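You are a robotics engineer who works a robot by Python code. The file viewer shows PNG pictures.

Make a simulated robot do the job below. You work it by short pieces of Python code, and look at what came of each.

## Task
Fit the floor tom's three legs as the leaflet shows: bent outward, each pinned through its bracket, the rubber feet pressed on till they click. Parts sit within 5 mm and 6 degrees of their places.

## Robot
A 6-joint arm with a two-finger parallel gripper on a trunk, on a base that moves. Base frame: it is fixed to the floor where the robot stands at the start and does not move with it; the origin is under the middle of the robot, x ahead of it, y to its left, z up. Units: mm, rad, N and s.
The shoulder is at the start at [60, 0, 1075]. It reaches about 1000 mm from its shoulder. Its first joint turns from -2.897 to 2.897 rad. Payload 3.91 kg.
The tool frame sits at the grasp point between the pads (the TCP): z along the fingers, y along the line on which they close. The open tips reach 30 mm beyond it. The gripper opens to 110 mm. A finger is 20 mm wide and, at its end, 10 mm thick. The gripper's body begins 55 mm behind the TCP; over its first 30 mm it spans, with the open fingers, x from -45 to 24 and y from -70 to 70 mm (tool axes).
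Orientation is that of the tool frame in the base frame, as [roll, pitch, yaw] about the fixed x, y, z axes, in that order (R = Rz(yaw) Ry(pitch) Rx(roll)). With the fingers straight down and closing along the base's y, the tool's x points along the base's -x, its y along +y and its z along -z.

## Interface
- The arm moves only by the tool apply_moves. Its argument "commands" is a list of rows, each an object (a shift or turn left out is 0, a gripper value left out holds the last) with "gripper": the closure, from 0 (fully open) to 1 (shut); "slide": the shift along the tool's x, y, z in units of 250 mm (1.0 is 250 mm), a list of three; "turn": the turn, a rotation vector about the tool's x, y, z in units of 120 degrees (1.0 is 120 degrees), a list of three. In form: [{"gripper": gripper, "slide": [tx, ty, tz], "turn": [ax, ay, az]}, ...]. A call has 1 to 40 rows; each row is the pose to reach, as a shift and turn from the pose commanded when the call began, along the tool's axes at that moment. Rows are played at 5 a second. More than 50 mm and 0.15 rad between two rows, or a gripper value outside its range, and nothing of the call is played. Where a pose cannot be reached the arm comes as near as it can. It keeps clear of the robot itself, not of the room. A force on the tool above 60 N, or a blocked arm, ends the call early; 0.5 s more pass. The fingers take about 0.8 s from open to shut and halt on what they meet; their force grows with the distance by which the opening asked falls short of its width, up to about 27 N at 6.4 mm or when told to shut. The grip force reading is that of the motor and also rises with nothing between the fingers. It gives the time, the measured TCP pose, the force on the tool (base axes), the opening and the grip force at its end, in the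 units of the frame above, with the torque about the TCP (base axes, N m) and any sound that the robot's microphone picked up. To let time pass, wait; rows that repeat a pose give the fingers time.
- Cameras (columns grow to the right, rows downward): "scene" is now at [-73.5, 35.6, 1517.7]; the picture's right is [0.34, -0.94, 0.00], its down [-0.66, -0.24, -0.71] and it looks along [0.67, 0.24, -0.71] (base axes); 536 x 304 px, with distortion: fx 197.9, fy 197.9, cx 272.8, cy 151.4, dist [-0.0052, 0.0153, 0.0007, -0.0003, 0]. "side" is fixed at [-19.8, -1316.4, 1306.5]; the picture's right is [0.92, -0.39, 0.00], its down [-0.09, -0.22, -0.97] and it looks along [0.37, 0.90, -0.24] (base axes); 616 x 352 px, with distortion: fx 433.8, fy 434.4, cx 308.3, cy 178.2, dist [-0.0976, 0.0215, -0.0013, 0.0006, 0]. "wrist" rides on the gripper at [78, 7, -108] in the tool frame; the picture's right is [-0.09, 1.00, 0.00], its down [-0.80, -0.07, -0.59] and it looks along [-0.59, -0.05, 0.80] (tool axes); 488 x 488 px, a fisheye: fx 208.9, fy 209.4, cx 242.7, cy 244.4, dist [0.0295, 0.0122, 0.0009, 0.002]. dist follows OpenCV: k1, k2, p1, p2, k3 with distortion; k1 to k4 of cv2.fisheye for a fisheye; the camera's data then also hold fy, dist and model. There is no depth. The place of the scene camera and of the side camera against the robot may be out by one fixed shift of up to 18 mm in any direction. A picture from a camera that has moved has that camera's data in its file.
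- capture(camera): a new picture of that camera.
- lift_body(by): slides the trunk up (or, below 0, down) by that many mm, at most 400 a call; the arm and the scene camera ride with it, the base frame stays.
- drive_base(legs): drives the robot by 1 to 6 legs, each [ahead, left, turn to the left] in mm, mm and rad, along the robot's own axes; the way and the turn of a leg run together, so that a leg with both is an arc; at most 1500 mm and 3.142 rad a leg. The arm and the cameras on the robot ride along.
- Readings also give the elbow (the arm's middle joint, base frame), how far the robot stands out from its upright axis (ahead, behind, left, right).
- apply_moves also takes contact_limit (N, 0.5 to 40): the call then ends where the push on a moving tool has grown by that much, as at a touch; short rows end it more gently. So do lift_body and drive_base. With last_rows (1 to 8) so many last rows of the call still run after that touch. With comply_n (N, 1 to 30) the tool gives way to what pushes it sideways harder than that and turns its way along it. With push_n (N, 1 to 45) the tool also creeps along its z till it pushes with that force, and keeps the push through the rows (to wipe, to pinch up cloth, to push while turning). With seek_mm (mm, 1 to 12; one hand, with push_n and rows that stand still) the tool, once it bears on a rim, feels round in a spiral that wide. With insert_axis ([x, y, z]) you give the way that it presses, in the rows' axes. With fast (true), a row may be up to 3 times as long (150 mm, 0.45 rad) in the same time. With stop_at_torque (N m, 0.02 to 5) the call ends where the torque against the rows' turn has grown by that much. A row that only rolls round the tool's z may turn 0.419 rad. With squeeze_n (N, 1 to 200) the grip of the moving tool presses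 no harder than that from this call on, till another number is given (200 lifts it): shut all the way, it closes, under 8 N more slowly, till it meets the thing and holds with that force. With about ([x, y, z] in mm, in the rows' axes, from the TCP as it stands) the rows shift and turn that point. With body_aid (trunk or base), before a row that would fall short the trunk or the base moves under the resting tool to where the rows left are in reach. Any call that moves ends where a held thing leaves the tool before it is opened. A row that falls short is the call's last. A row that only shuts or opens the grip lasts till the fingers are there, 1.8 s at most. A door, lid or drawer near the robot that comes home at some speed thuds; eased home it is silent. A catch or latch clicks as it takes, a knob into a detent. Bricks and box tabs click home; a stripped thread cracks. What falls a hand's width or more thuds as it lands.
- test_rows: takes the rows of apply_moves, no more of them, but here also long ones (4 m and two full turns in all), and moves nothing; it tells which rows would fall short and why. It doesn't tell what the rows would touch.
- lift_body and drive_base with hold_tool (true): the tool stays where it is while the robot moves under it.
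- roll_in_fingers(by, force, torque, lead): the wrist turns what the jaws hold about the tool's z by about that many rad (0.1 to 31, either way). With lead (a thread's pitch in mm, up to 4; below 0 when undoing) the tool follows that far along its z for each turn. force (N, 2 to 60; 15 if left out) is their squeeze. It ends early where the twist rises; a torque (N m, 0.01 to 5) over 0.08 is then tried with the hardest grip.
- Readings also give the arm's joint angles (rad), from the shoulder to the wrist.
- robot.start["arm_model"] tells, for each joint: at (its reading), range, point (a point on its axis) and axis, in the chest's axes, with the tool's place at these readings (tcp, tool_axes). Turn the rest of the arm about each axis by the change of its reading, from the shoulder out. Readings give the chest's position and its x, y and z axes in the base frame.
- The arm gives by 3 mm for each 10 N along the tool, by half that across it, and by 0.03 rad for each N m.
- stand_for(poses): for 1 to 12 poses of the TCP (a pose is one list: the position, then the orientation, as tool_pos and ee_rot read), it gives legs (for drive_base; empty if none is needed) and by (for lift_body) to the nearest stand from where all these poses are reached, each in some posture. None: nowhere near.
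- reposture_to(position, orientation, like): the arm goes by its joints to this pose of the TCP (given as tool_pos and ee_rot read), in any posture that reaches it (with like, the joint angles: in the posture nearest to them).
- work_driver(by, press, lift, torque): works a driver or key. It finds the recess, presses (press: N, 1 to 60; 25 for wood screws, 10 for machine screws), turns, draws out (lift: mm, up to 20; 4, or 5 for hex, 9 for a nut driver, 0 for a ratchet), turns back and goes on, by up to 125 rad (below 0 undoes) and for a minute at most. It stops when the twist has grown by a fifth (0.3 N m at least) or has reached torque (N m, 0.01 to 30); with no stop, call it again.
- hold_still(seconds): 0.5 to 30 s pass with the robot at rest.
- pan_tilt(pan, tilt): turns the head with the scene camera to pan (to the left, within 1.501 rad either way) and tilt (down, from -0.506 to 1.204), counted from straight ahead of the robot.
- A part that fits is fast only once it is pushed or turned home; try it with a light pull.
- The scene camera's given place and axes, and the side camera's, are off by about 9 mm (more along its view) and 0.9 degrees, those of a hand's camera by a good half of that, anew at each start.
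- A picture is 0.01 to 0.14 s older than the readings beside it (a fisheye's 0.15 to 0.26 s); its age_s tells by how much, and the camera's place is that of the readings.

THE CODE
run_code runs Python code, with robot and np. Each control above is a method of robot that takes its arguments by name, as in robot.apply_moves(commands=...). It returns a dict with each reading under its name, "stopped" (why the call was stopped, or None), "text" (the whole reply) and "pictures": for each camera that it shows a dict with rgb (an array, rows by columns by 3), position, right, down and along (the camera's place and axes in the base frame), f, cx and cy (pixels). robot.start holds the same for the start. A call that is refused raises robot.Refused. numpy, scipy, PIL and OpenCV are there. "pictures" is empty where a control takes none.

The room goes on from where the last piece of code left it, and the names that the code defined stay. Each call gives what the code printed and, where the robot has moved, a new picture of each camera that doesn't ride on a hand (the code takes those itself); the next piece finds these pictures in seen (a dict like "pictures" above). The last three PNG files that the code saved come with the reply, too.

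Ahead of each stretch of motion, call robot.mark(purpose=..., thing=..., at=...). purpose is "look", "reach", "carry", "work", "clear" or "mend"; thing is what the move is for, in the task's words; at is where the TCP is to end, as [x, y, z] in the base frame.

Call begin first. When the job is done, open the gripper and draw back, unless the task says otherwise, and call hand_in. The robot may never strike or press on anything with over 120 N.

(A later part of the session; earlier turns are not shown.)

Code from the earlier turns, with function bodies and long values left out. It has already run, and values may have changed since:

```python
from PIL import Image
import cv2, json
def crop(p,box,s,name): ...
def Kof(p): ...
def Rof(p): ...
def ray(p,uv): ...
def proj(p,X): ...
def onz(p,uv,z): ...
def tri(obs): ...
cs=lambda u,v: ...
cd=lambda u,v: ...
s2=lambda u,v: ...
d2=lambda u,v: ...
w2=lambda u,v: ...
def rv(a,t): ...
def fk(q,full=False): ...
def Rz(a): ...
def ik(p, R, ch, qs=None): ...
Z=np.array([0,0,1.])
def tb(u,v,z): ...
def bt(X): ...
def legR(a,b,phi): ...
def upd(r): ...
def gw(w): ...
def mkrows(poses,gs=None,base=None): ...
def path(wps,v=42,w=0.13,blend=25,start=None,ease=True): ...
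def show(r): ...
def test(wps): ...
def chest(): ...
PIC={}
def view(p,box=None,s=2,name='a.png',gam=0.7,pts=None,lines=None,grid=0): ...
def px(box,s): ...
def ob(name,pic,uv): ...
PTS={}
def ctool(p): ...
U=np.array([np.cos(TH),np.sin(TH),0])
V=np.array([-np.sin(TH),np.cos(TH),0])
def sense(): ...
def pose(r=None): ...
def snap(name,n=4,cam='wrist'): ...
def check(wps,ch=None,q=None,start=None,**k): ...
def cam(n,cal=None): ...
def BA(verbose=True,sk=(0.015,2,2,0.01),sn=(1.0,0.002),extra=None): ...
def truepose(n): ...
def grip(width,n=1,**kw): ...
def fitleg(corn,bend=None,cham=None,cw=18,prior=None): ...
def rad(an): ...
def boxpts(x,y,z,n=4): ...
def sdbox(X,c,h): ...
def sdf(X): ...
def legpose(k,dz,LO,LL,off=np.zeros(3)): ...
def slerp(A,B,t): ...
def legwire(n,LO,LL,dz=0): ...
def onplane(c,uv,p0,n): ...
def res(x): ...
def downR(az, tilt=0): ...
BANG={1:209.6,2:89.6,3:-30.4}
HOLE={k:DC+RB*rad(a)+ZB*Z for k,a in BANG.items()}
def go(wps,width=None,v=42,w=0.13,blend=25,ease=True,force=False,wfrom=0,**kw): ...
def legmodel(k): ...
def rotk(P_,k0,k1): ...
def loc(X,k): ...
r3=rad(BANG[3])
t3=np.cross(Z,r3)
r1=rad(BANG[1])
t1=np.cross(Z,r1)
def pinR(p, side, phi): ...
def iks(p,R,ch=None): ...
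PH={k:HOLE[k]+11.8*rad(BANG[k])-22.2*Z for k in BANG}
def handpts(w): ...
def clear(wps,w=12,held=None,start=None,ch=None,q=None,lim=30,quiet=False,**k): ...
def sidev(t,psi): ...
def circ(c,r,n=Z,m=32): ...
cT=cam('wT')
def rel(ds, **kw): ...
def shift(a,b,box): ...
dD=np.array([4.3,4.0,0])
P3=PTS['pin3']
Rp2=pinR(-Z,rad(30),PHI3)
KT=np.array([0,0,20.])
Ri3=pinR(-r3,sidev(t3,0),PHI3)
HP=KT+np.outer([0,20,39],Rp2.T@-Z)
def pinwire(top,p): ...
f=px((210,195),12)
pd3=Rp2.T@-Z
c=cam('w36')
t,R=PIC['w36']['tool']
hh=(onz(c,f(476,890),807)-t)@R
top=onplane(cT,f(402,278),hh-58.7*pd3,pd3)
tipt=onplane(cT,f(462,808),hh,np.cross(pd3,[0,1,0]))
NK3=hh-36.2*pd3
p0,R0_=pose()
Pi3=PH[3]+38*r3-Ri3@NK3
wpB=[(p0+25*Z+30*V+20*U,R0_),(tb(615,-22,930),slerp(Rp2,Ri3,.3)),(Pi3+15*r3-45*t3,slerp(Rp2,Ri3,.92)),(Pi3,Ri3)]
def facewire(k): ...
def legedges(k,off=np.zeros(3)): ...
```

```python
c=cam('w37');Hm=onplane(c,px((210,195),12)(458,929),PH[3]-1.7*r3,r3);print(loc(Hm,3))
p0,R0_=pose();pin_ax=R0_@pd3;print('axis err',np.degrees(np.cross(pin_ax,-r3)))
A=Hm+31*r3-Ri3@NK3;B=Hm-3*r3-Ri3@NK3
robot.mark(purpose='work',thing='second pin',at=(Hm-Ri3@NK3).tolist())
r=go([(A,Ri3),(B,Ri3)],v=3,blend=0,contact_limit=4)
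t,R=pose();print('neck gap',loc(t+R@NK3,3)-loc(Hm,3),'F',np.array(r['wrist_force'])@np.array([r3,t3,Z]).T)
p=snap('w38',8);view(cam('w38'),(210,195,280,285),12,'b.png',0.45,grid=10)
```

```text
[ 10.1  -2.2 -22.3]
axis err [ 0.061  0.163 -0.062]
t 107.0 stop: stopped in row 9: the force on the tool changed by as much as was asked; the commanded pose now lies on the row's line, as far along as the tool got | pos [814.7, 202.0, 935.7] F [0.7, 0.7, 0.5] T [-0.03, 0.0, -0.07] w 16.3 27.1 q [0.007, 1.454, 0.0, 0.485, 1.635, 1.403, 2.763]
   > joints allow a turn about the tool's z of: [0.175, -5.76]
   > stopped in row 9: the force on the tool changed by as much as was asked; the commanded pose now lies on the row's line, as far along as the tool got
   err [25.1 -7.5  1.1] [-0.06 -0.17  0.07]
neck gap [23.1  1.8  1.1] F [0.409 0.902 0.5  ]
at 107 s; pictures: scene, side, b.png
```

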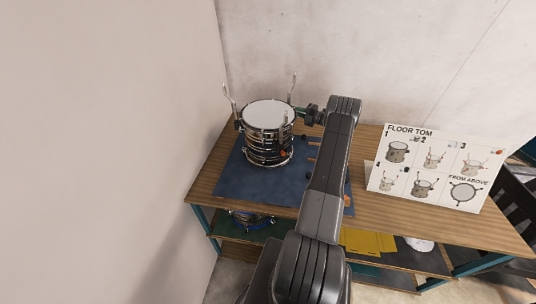

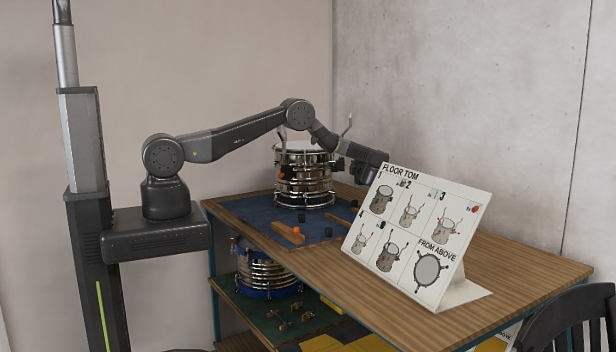

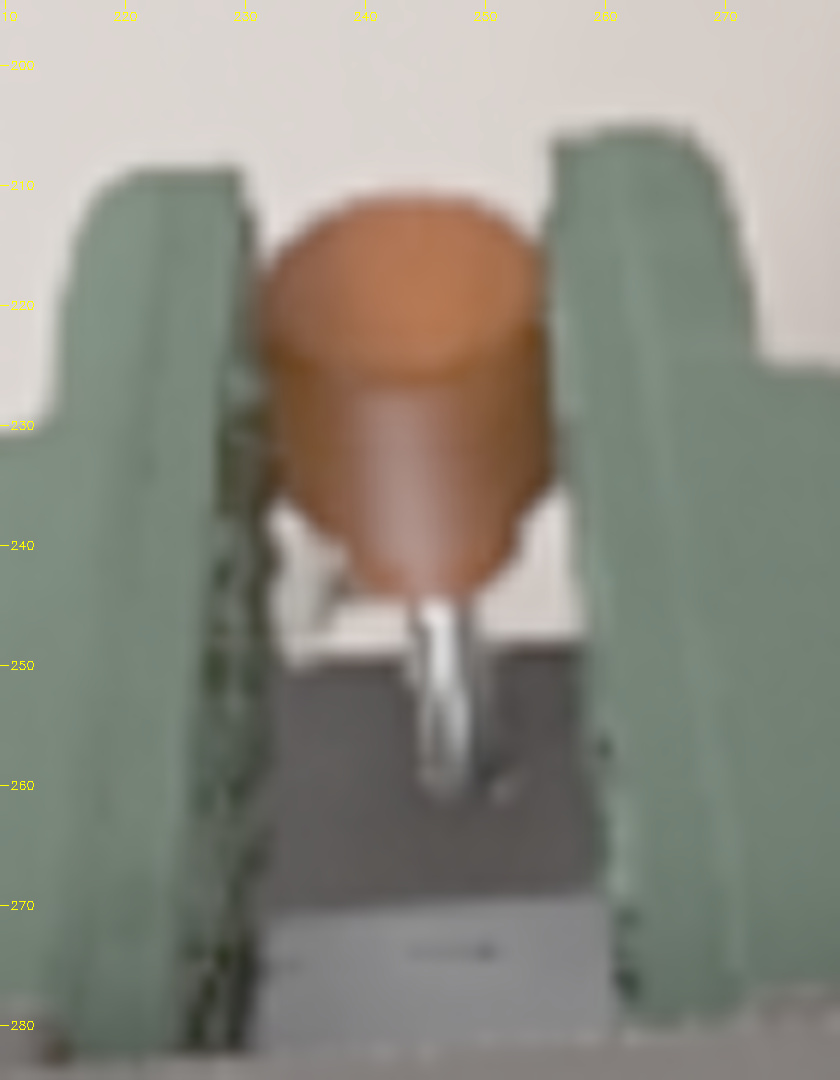

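```python
p=snap('w38',16)
def zoom(n,box,s,name,lo=None,hi=None):
    a=PIC[n]['av'].mean(2)[box[1]:box[3],box[0]:box[2]];lo=a.min() if lo is None else lo;hi=hi or np.percentile(a,85)
    im=np.clip((cv2.resize(a,None,fx=s,fy=s,interpolation=cv2.INTER_CUBIC)-lo)/(hi-lo),0,1)*255;Image.fromarray(im.astype(np.uint8)).save(name)
zoom('w38',(232,240,262,276),28,'a.png',10,70);zoom('w37',(232,240,262,280),28,'b.png',10,70)
print(PIC['w38']['av'].mean(2)[250:266,241:256].round().astype(int))
c=cam('w38');f=px((210,195),12)
print('edges',loc(onplane(c,f(520,643),Hm,r3),3),loc(onplane(c,f(470,902),Hm,r3),3))
view(c,(40,225,200,295),8,'c.png',1.2,grid=10,lines=legedges(3,-1.6*r3-2.1*t3))
```

```text
[[ 23  22  36  71  71 161 133  56  42  36  23  17  17  18  17]
 [ 20  19  32  63  70 141 123  61  37  35  22  18  19  19  19]
 [ 23  21  23  38  64 106 106  74  35  34  22  18  19  19  19]
 [ 23  22  20  26  62  73  97  94  35  30  20  17  18  19  19]
 [ 24  23  20  26  64  55  89 101  34  27  19  17  17  19  19]
 [ 24  23  21  25  58  44  78  94  31  25  21  17  18  19  18]
 [ 24  23  22  25  51  38  66  78  26  22  20  18  18  19  19]
 [ 24  23  22  24  44  36  53  60  22  18  17  17  18  20  21]
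 [ 24  23  21  21  36  34  43  44  19  15  14  16  19  20  21]
 [ 23  23  22  23  42  41  41  35  18  11  16  21  23  21  21]
 [ 23  23  22  21  30  35  34  27  17  15  29  28  23  21  22]
 [ 23  23  22  20  21  26  26  21  17  18  29  26  21  21  22]
 [ 23  22  22  21  20  20  21  19  19  20  22  21  20  21  22]
 [ 23  23  22  21  21  21  21  20  21  21  21  21  21  22  22]
 [ 23  23  22  22  22  22  21  21  21  21  21  21  21  22  22]
 [ 24  23  23  23  22  22  22  22  22  22  22  22  22  23  23]]
edges [ 10.1  12.  -26. ] [ 10.1 -11.3 -21.4]
at 107 s; pictures: a.png, b.png, c.png
```

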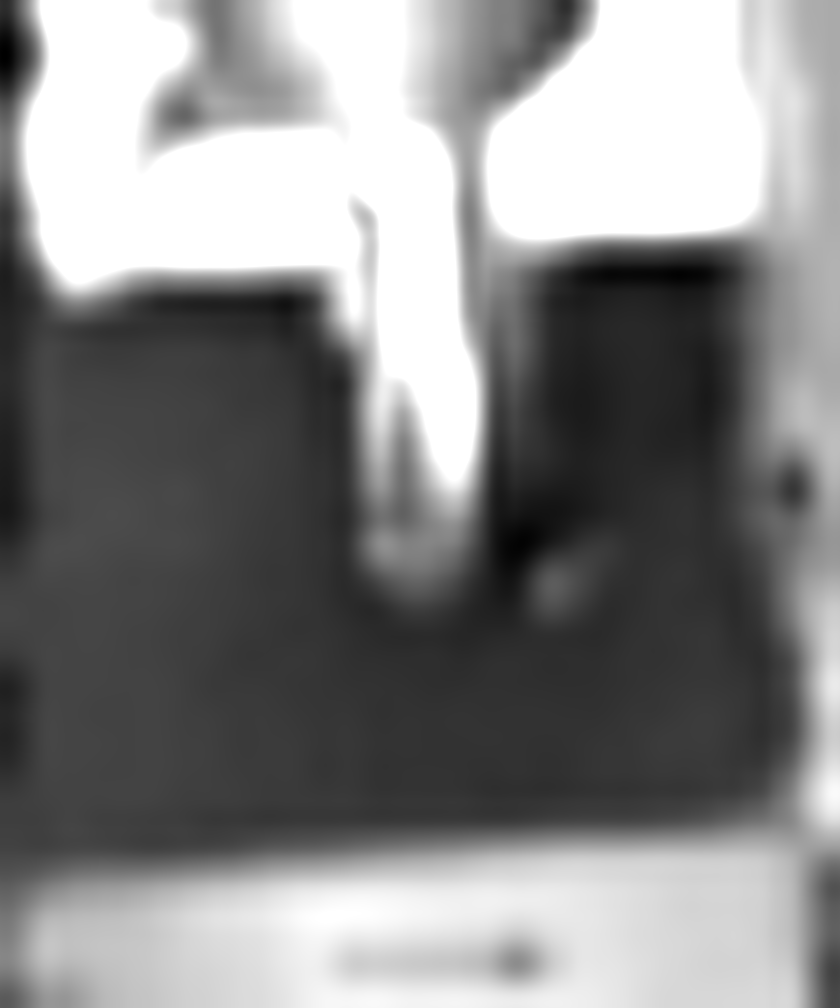

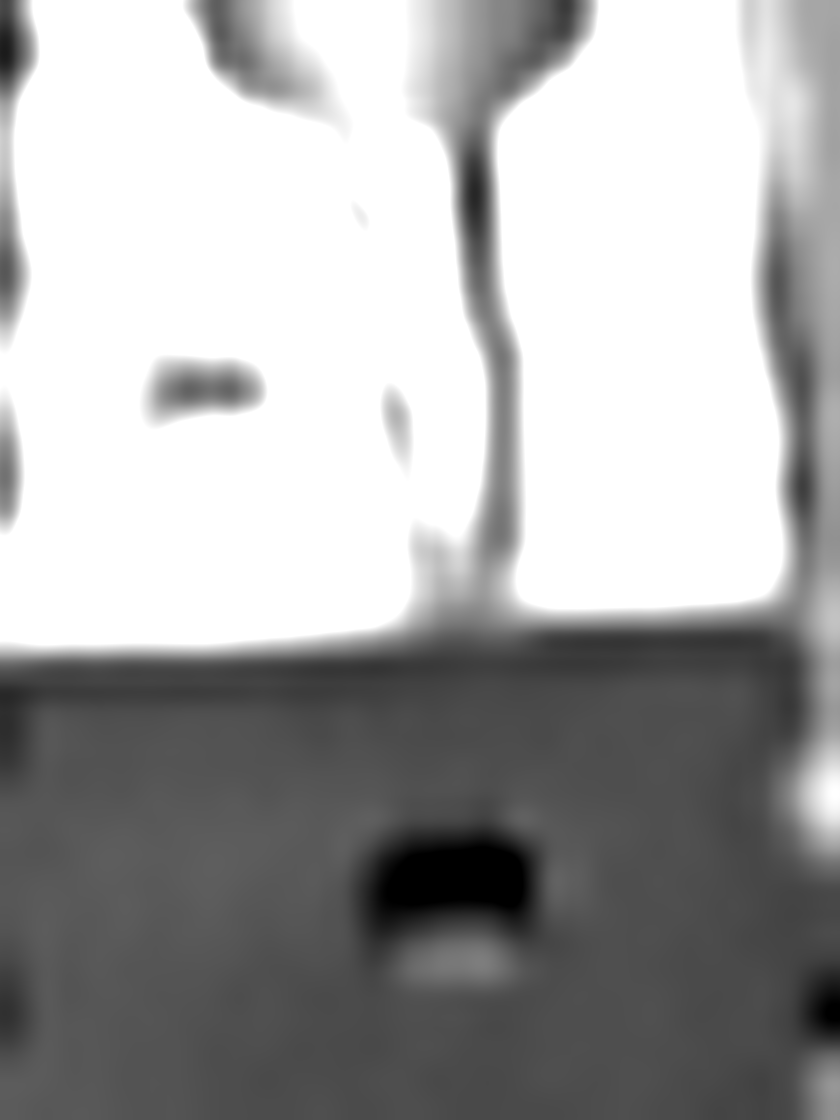

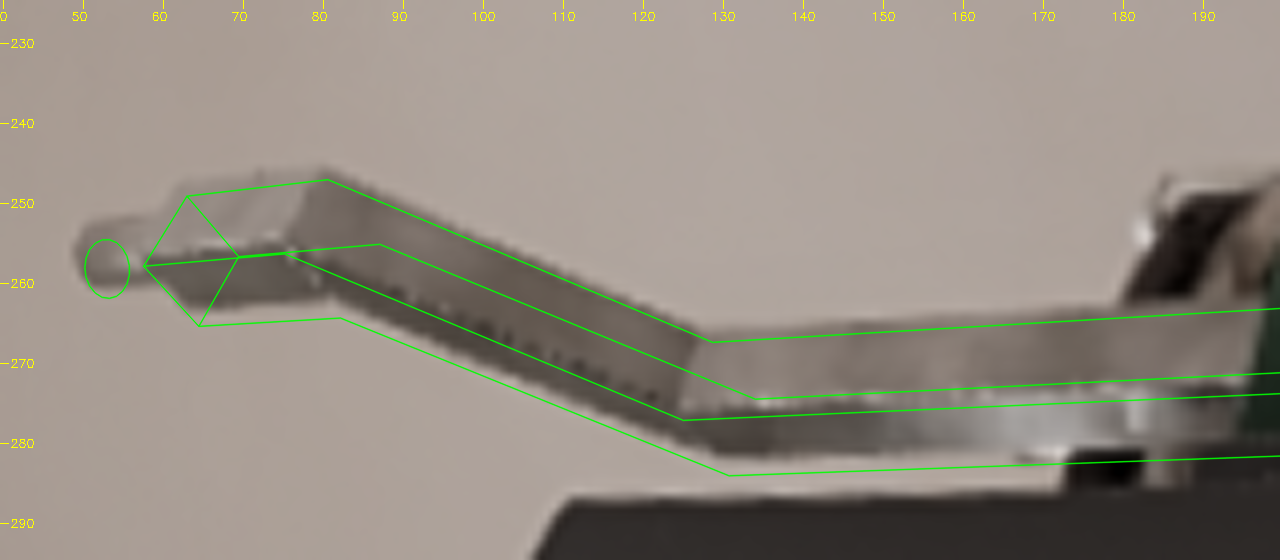

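```python
d=-2.1*Z+0.3*t3
r=rel([d*0.6+0.8*r3,d+0.6*r3]+[d-k*r3 for k in (1,3,5.5,8.5,11.5,14.5,17.5,20.5,23,25,27)],contact_limit=5)
t,R=pose();print('neck gap',loc(t+R@NK3,3)-loc(Hm,3),'F',np.array(r['wrist_force'])@np.array([r3,t3,Z]).T)
p=snap('w39',12);view(cam('w39'),(210,195,280,285),12,'b.png',0.45,grid=10)
```

```text
t 108.6 stop: stopped in row 5: the force on the tool changed by as much as was asked; the commanded pose now lies on the row's line, as far along as the tool got | pos [814.8, 200.3, 935.6] F [-0.4, 0.7, 0.2] T [0.02, 0.02, -0.03] w 16.3 27.3 q [0.007, 1.457, 0.0, 0.482, 1.635, 1.405, 2.763]
   > joints allow a turn about the tool's z of: [0.175, -5.76]
   > stopped in row 5: the force on the tool changed by as much as was asked; the commanded pose now lies on the row's line, as far along as the tool got
neck gap [24.1  0.6  0.8] F [-0.621  0.515  0.2  ]
at 109 s; pictures: scene, side, b.png
```

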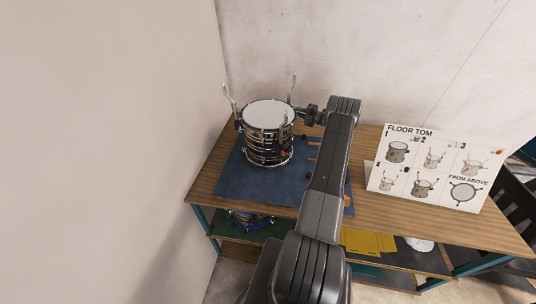

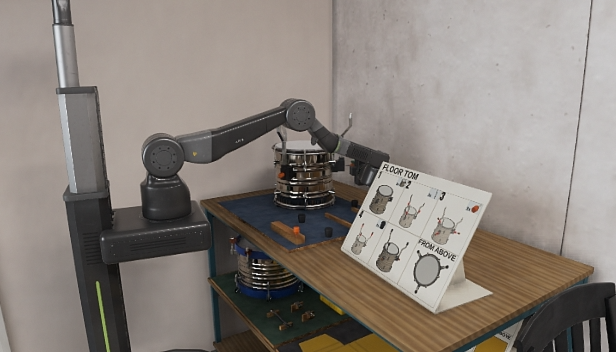

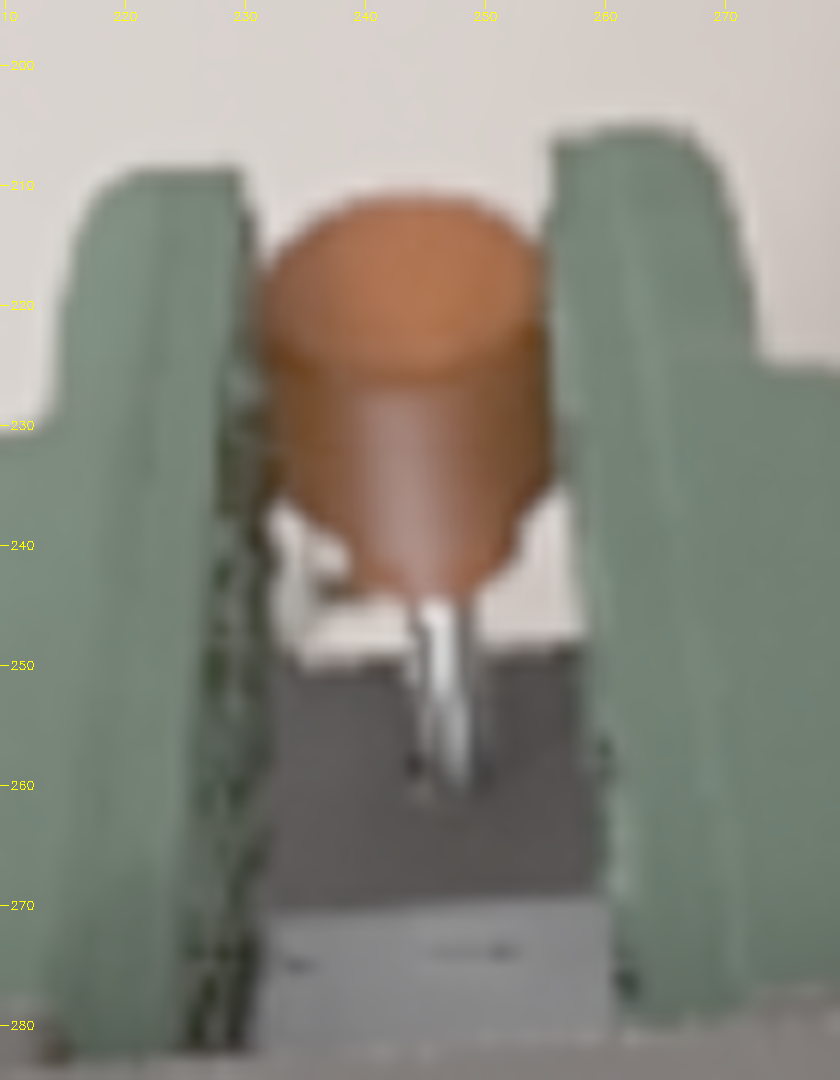

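```python
zoom('w39',(232,240,262,276),28,'a.png',10,70)
print(PIC['w39']['av'].mean(2)[246:272,240:256].round().astype(int))
print(PIC['w37']['av'].mean(2)[250:277,240:256].round().astype(int))
for box in ((40,235,140,283),(300,225,380,262),(410,285,480,350),(175,240,197,275)):
    try: print(box,shift('w38','w39',box))
    except Exception as e: print('x')
```

```text
[[139 153 159 134  73 143 192 127  46  68 137 149 150 149 150 149]
 [159 161 163 139  65  78 167 125  45  66 126 142 142 140 141 142]
 [158 160 161 146  95  61 158 125  45  54  84  98  90  80  80  78]
 [ 81  76  77  76  74  57 157 127  47  44  47  47  40  34  34  34]
 [ 30  23  23  40  75  57 153 125  48  40  30  22  18  18  19  18]
 [ 19  18  18  34  69  56 138 116  50  37  28  20  17  19  19  18]
 [ 23  22  20  23  39  51 109  99  55  33  28  20  18  18  19  19]
 [ 23  23  22  23  33  52  78  85  67  30  25  19  17  18  19  19]
 [ 24  23  22  22  28  57  60  81  82  30  28  20  17  17  18  18]
 [ 25  24  23  21  25  53  49  78  85  30  27  20  17  17  18  18]
 [ 25  25  24  22  23  46  42  71  80  26  24  20  17  17  18  18]
 [ 25  24  24  22  20  36  36  61  68  23  20  19  17  17  18  19]
 [ 24  24  23  19  11  21  27  49  53  20  16  17  16  17  19  21]
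 [ 24  24  22  20  13  21  22  35  40  19  13  16  18  19  20  20]
 [ 24  23  23  22  25  30  21  24  28  17  14  17  19  20  21  21]
 [ 24  23  22  23  27  30  23  21  22  18  17  19  20  20  21  21]
 [ 23  22  22  22  22  24  23  22  21  20  20  20  20  20  20  21]
 [ 23  22  22  22  21  22  21  20  20  20  21  20  21  21  21  21]
 [ 24  23  22  22  22  22  21  21  20  22  21  21  20  21  21  21]
 [ 23  23  23  22  22  22  21  22  22  23  22  21  22  21  22  23]
 [ 23  23  23  22  22  22  21  21  22  22  21  22  22  22  22  22]
 [ 24  23  23  22  22  22  22  22  21  21  22  22  22  22  23  22]
 [ 24  23  23  23  23  23  22  21  22  21  21  21  21  22  22  22]
 [ 23  23  24  24  24  25  25  25  26  27  27  27  28  29  30  29]
 [ 29  30  32  35  39  41  43  45  48  49  51  53  55  55  55  55]
 [ 51  52  54  56  60  63  64  65  66  66  65  66  66  65  63  62]]
[[161 162 162 154 121  84 169 145  63  41  99 142 154 151 148 148]
 [138 144 154 158 135  82 155 145  79  41  80 138 154 151 148 148]
 [ 87 105 137 161 145  81 127 143 106  45  59 132 154 150 148 148]
 [ 44  72 121 163 158  82  91 138 138  54  56 131 154 151 149 149]
 [ 51  76 121 161 158  74  63 126 146  56  56 131 154 151 150 149]
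 [115 125 143 162 158  85  59 115 140  55  56 126 152 153 151 150]
 [158 158 158 160 158 100  66 105 124  52  56 118 148 154 153 152]
 [160 158 157 158 157 112  72  92 103  48  55 113 146 156 154 154]
 [157 156 156 158 158 126  76  76  80  42  53 115 149 159 158 157]
 [158 158 158 159 159 132  72  58  64  41  57 115 148 159 159 158]
 [159 158 155 153 150 133  78  56  57  48  72 119 139 142 140 138]
 [142 138 131 124 117 105  71  52  47  47  62  81  86  86  84  83]
 [ 96  90  85  77  70  62  49  38  35  37  38  34  33  32  32  32]
 [ 37  35  33  31  29  27  26  25  25  26  25  24  24  24  24  25]
 [ 25  26  25  24  25  25  26  26  26  27  26  27  27  27  28  28]
 [ 29  28  27  27  28  27  28  27  28  28  28  28  28  28  29  28]
 [ 30  29  29  28  29  28  28  28  28  28  28  28  29  28  29  29]
 [ 30  30  30  29  30  29  29  28  29  28  29  29  29  28  28  29]
 [ 31  30  31  30  30  30  29  29  28  28  30  30  29  29  29  29]
 [ 32  31  31  31  32  31  26  25  24  23  31  31  30  30  29  29]
 [ 32  32  31  31  31  22  13   9   8   7  13  28  31  29  29  29]
 [ 32  31  31  31  27  15   7   4   4   3   7  29  32  29  28  29]
 [ 31  30  31  30  27  14  13  15  16  16  13  28  30  29  29  28]
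 [ 30  29  30  29  28  20  25  30  32  31  24  26  28  29  29  29]
 [ 29  29  29  29  28  26  33  37  38  39  31  28  28  29  29  28]
 [ 28  29  28  28  28  27  29  30  30  29  28  28  29  29  29  29]
 [ 29  29  28  28  28  28  28  28  28  27  28  28  28  28  29  29]]
(40, 235, 140, 283) (array([-0.025,  0.205], dtype=float32), 0.9786514595084377)
(300, 225, 380, 262) (array([-0.98 ,  0.419], dtype=float32), 0.9743392551561939)
(410, 285, 480, 350) (array([-0.431,  0.366], dtype=float32), 0.9623198938477009)
(175, 240, 197, 275) (array([-0.47 ,  0.108], dtype=float32), 0.9341877416677854)
at 109 s; pictures: a.png
```

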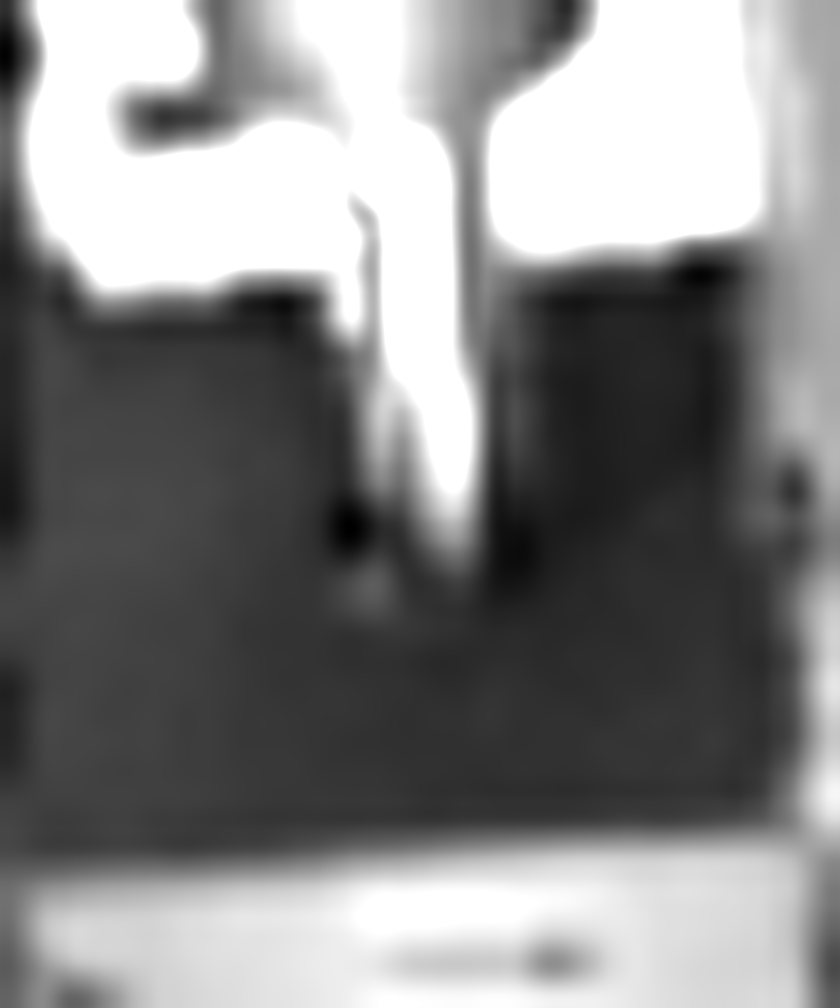

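```python
r=rel([-1.2*r3,-2*r3,-2*r3,-2*r3,-2*r3]);W3=np.array([r3,t3,Z]).T
t,R=pose();print('neck gap',loc(t+R@NK3,3)-loc(Hm,3),'F',np.array(r['mean force'])@W3,'T',np.array(r['ft_torque'])@W3)
p=snap('w40',12);view(cam('w40'),(210,195,280,285),12,'b.png',0.45,grid=10)
for box in ((40,235,140,283),(300,225,380,262),(410,285,480,350),(175,240,197,275)): print(box,shift('w39','w40',box))
```

```text
t 109.8 stop: None | pos [813.1, 201.8, 934.5] F [0.9, 0.4, 2.7] T [0.08, 0.07, -0.01] w 16.3 27.2 q [0.005, 1.454, 0.0, 0.494, 1.641, 1.405, 2.758]
   > mean force: [3.07, -0.35, 2.68]
   > joints allow a turn about the tool's z of: [0.175, -5.76]
neck gap [20.1  1.4  0.9] F [2.997 0.753 2.68 ] T [ 0.05   0.094 -0.01 ]
(40, 235, 140, 283) (array([-1.1  , -1.543], dtype=float32), 0.9878617761746552)
(300, 225, 380, 262) (array([ 0.885, -1.324], dtype=float32), 0.9738184458314718)
(410, 285, 480, 350) (array([ 0.661, -1.018], dtype=float32), 0.9686252259547302)
(175, 240, 197, 275) (array([-0.114, -1.525], dtype=float32), 0.9409138683770495)
at 110 s; pictures: scene, side, b.png
```

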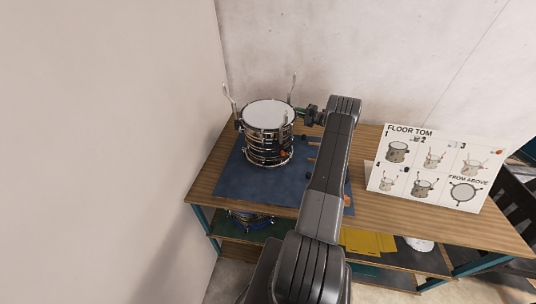

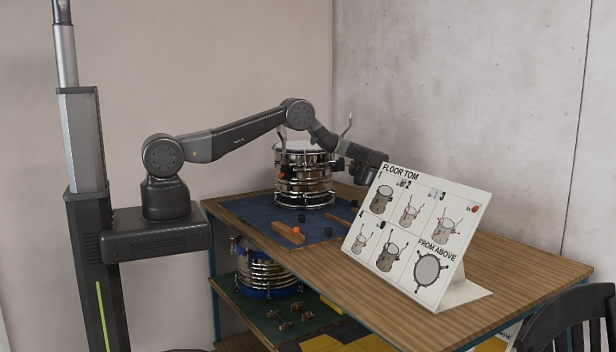

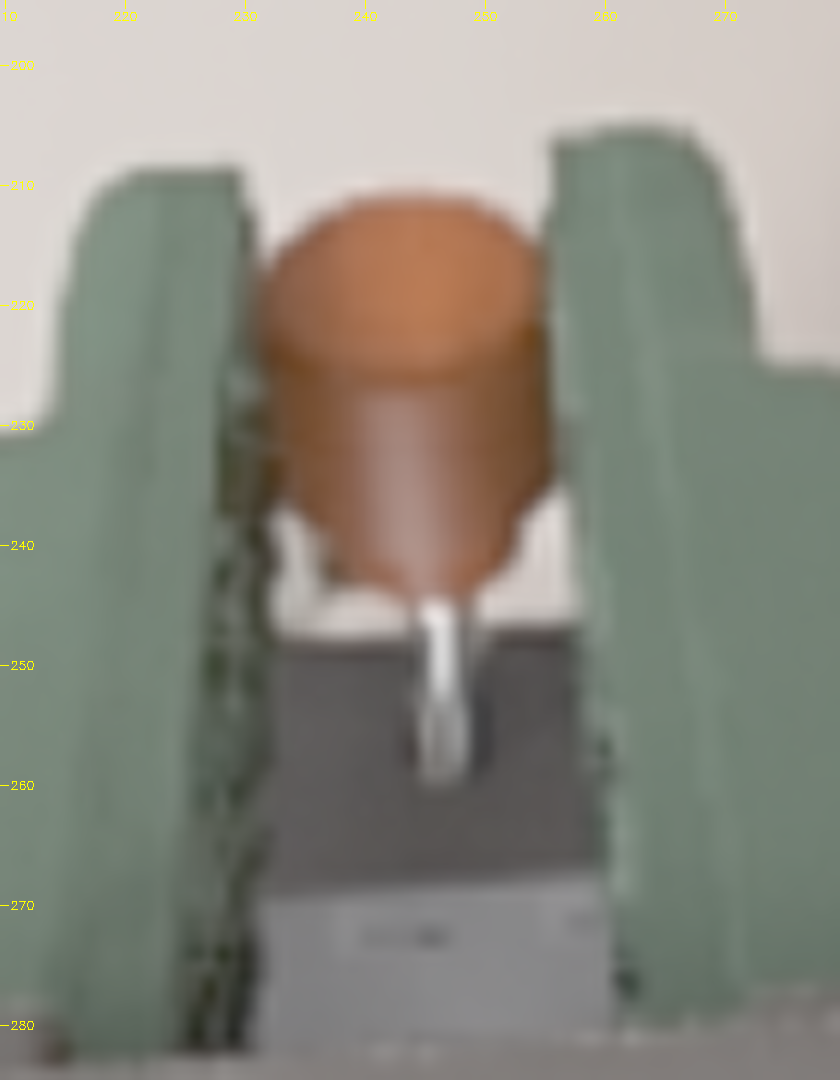

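```python
d=0.8*Z+0.15*t3
r=rel([d-k*r3 for k in (0.5,2,4,7,10,13,16,18.5,20.5,22.5,24.5)],contact_limit=7)
t,R=pose();print('neck gap',loc(t+R@NK3,3)-loc(Hm,3),'F',np.array(r['wrist_force'])@W3)
p=snap('w41',10);view(cam('w41'),(200,195,290,285),11,'b.png',0.45,grid=10)
```

```text
t 112.8 stop: stopped in row 11: the force on the tool changed by as much as was asked; the commanded pose now lies on the row's line, as far along as the tool got | pos [793.8, 209.0, 935.8] F [0.4, -0.8, 0.8] T [-0.01, 0.01, -0.02] w 16.3 26.9 q [-0.003, 1.408, 0.0, 0.604, 1.656, 1.396, 2.691]
   > joints allow a turn about the tool's z of: [0.175, -5.585]
   > stopped in row 11: the force on the tool changed by as much as was asked; the commanded pose now lies on the row's line, as far along as the tool got
neck gap [-0.9  3.   0.5] F [ 0.656 -0.608  0.8  ]
at 113 s; pictures: scene, side, b.png
```

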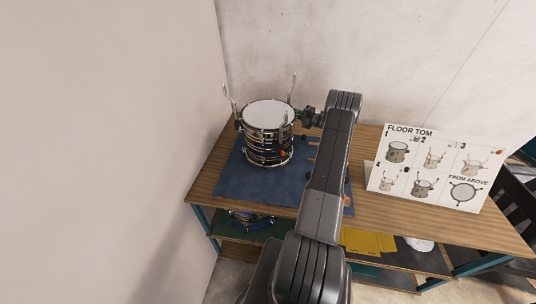

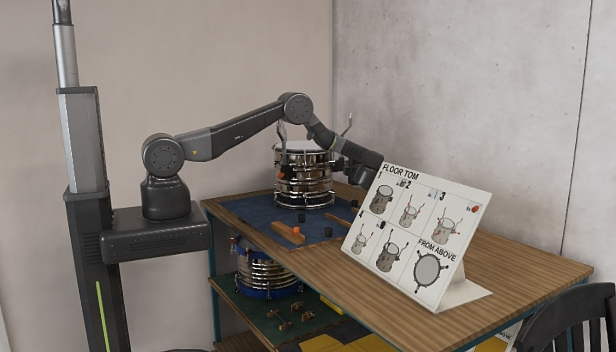

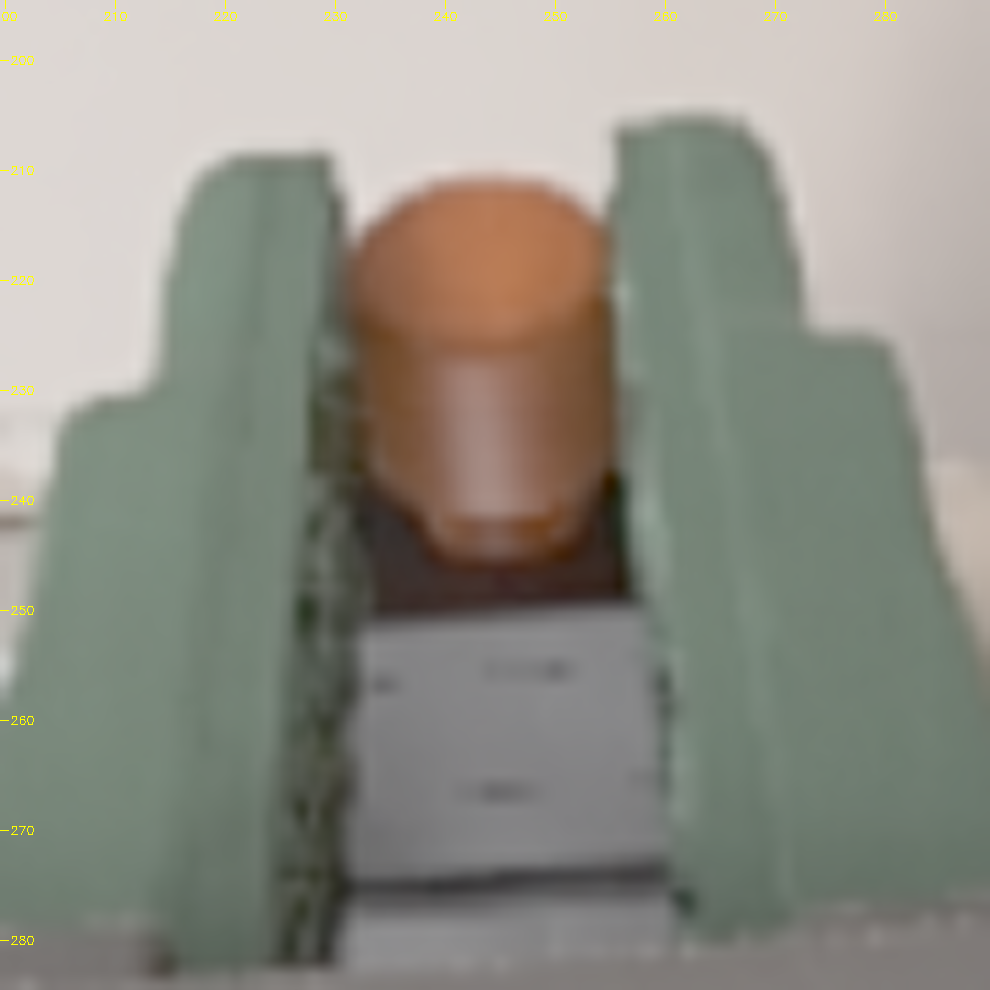

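```python
p0,R0_=pose()
robot.mark(purpose='clear',thing='second pin',at=(p0-45*t3).tolist())
grip(36)
p=snap('w42',8);view(cam('w42'),(200,195,290,285),9,'a.png',0.45,grid=10)
p0,R0_=pose()
def camwire(t,R): 
    pr=[(97,-129),(86,-103),(66,-116),(84,-146),(97,-129)];return [t+np.array([(x,y,z) for x,z in pr])@R.T for y in(-12,26)]
p=snap('d10',10,'side');view(cam('d10'),(330,130,405,195),14,'b.png',0.6,grid=10,lines=camwire(p0,R0_))
view(cam('d1'),(262,62,312,112),18,'c.png',0.6,grid=10,lines=camwire(*truepose('w1')))
KT=np.array([0,0,22.]);PHI2=92
for az in (15,22):
    Rp3=pinR(-Z,rad(az),PHI2);Gp3=P3-7.5*Z-Rp3@KT
    wpA=[(p0-45*t3+8*r3,R0_),(tb(615,-25,930),slerp(R0_,Rp3,.65)),(Gp3+75*Z+30*U+30*V,Rp3),(Gp3+28*Z,Rp3)]
    q=clear(wpA+[(Gp3,Rp3)],w=36,blend=12,lim=40);test(wpA+[(Gp3,Rp3)])
```

```text
t 113.3 stop: None | pos [792.8, 210.6, 934.9] F [0.9, 0.5, -0.2] T [0.03, 0.0, -0.02] w 36.6 0.0 q [-0.005, 1.408, 0.0, 0.606, 1.656, 1.396, 2.691]
   > mean force: [0.24, -0.07, -0.1]
   > joints allow a turn about the tool's z of: [0.175, -5.585]
rows 20 margin 0.32 step 0.21 q [ 0.91  1.5   0.    1.78  1.79  1.64 -0.14] {('fing', 'B3'): (5.4, 0), ('fing', 'leg3'): (10.9, 0), ('fing', 'drum'): (17.8, 6), ('fing', 'holder'): (1.2, 19), ('body', 'mat'): (9.3, 19), ('body', 'table'): (3.5, 19), ('fing', 'table'): (39.2, 19), ('fing', 'mat'): (28.9, 19)}
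every row is in reach
rows 20 margin 0.32 step 0.2 q [ 0.9   1.47  0.    1.72  1.69  1.61 -0.06] {('fing', 'B3'): (5.3, 0), ('fing', 'leg3'): (10.8, 0), ('fing', 'drum'): (17.5, 6), ('body', 'holder'): (37.5, 16), ('fing', 'holder'): (1.2, 19), ('body', 'mat'): (8.9, 19), ('body', 'table'): (3.5, 19), ('fing', 'table'): (39.2, 19), ('fing', 'mat'): (28.9, 19), ('wrist', 'table'): (33.2, 19)}
every row is in reach
at 113 s; pictures: scene, side, a.png, b.png, c.png
```

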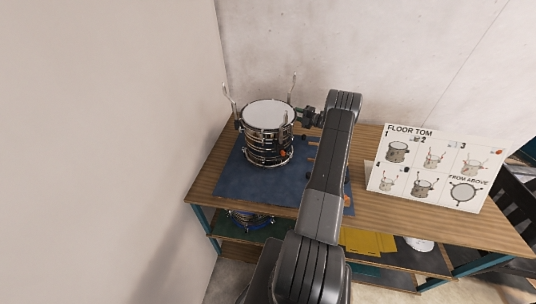

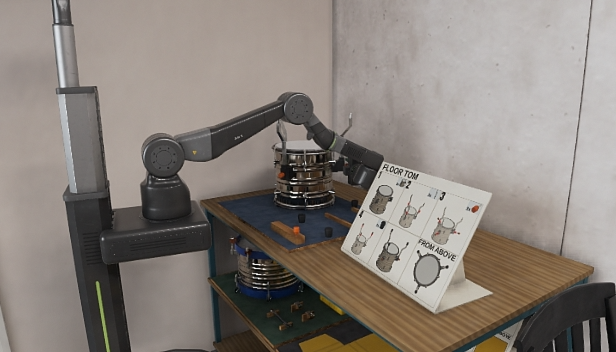

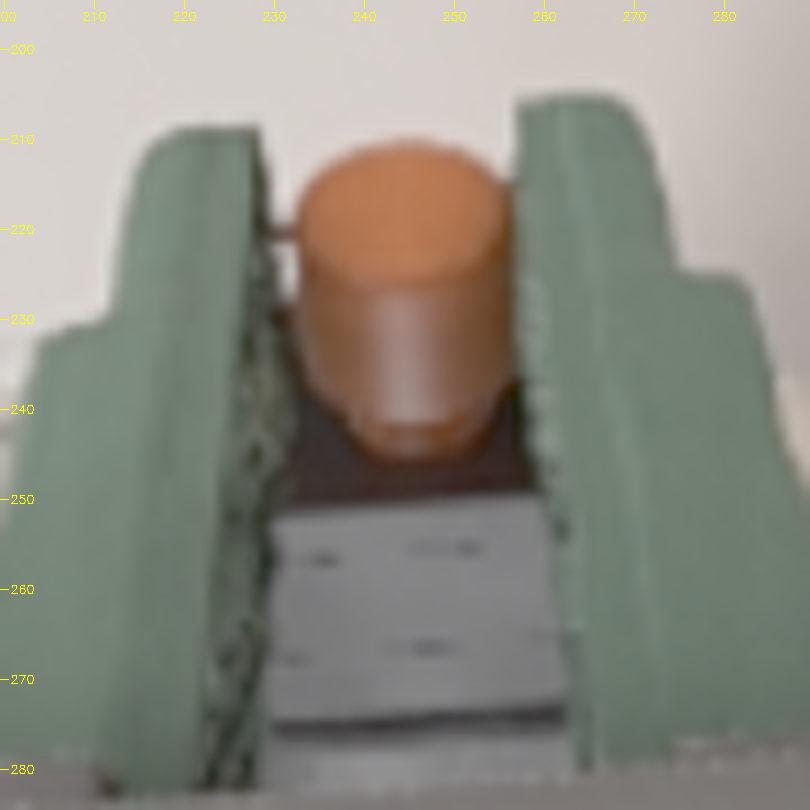

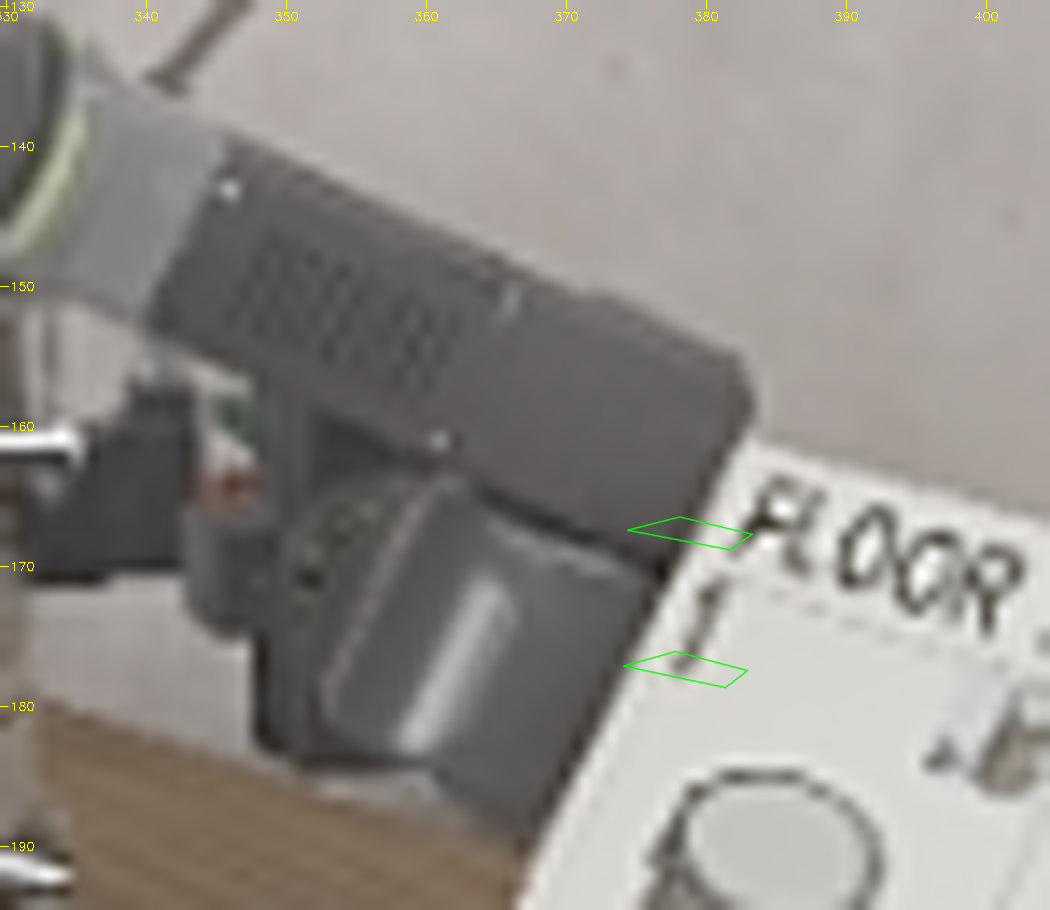

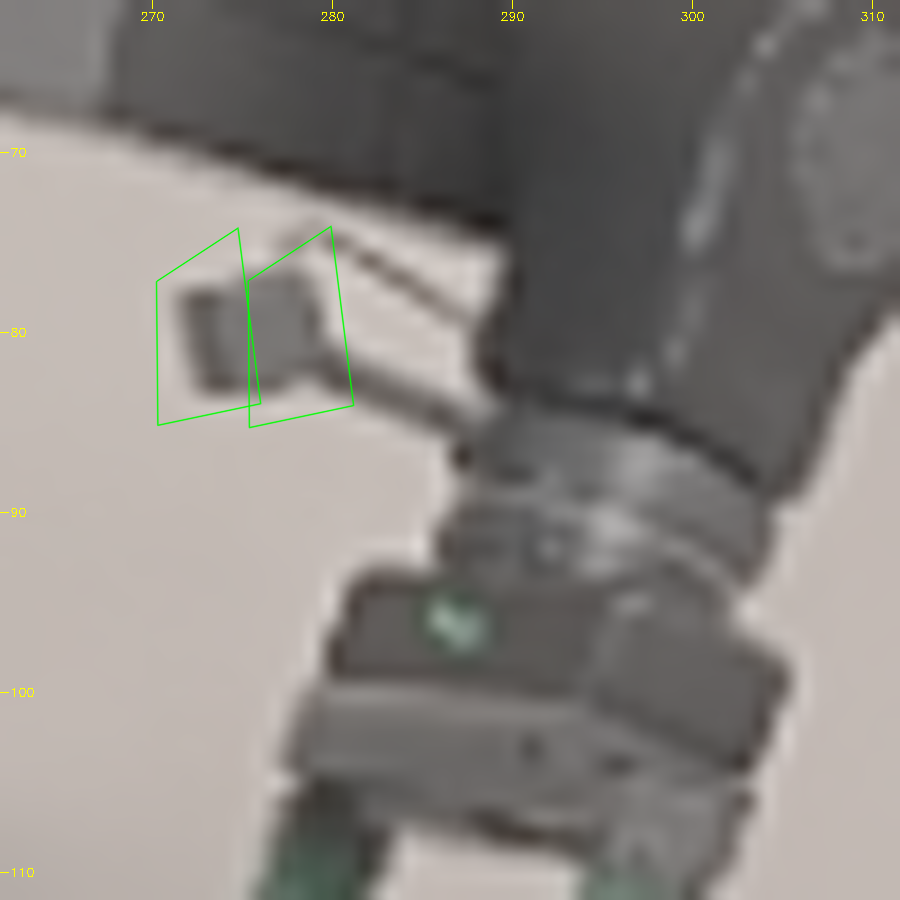

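```python
PHI2=91.5;Rp3=pinR(-Z,rad(20),PHI2);Gp3=P3-7.5*Z-Rp3@KT
wpA=[(p0-45*t3+8*r3,R0_),(tb(620,-40,935),slerp(R0_,Rp3,.65)),(Gp3+75*Z+30*U+30*V,Rp3),(Gp3+26*Z,Rp3)]
q=clear(wpA,w=36,blend=12,lim=50)
robot.mark(purpose='reach',thing='third pin',at=Gp3.tolist())
r=go(wpA,blend=12)
p=snap('w43',6);view(cam('w43'),s=2.2,pts=list(PTS.values()));view(cam('w43'),(200,195,290,285),10,'b.png',grid=10,lines=pinwire(P3,-Z)[:1])
p=snap('d11',8,'side');view(cam('d11'),(215,200,325,280),10,'c.png',0.6,grid=10)
```

```text
rows 19 margin 0.32 step 0.21 q [ 0.9   1.41  0.    1.79  1.72  1.61 -0.06] {('fing', 'drum'): (25.6, 5), ('fing', 'B3'): (5.4, 0), ('fing', 'leg3'): (10.9, 0), ('body', 'drum'): (49.6, 0), ('forearm', 'leaflet'): (34.8, 10), ('body', 'holder'): (36.5, 16), ('fing', 'holder'): (27.4, 18), ('body', 'table'): (30.4, 18), ('body', 'mat'): (21.6, 18)}
t 118.2 stop: None | pos [422.0, -116.7, 846.5] F [-0.4, -0.6, -0.4] T [-0.01, 0.02, 0.06] w 36.6 0.0 q [0.899, 1.401, 0.0, 1.784, 1.716, 1.6, -0.044]
   > joints allow a turn about the tool's z of: [2.967, -2.967]
   err [ 0.  -2.1  0. ] [-0.12  0.18  0.37]
at 118 s; pictures: scene, side, a.png, b.png, c.png
```

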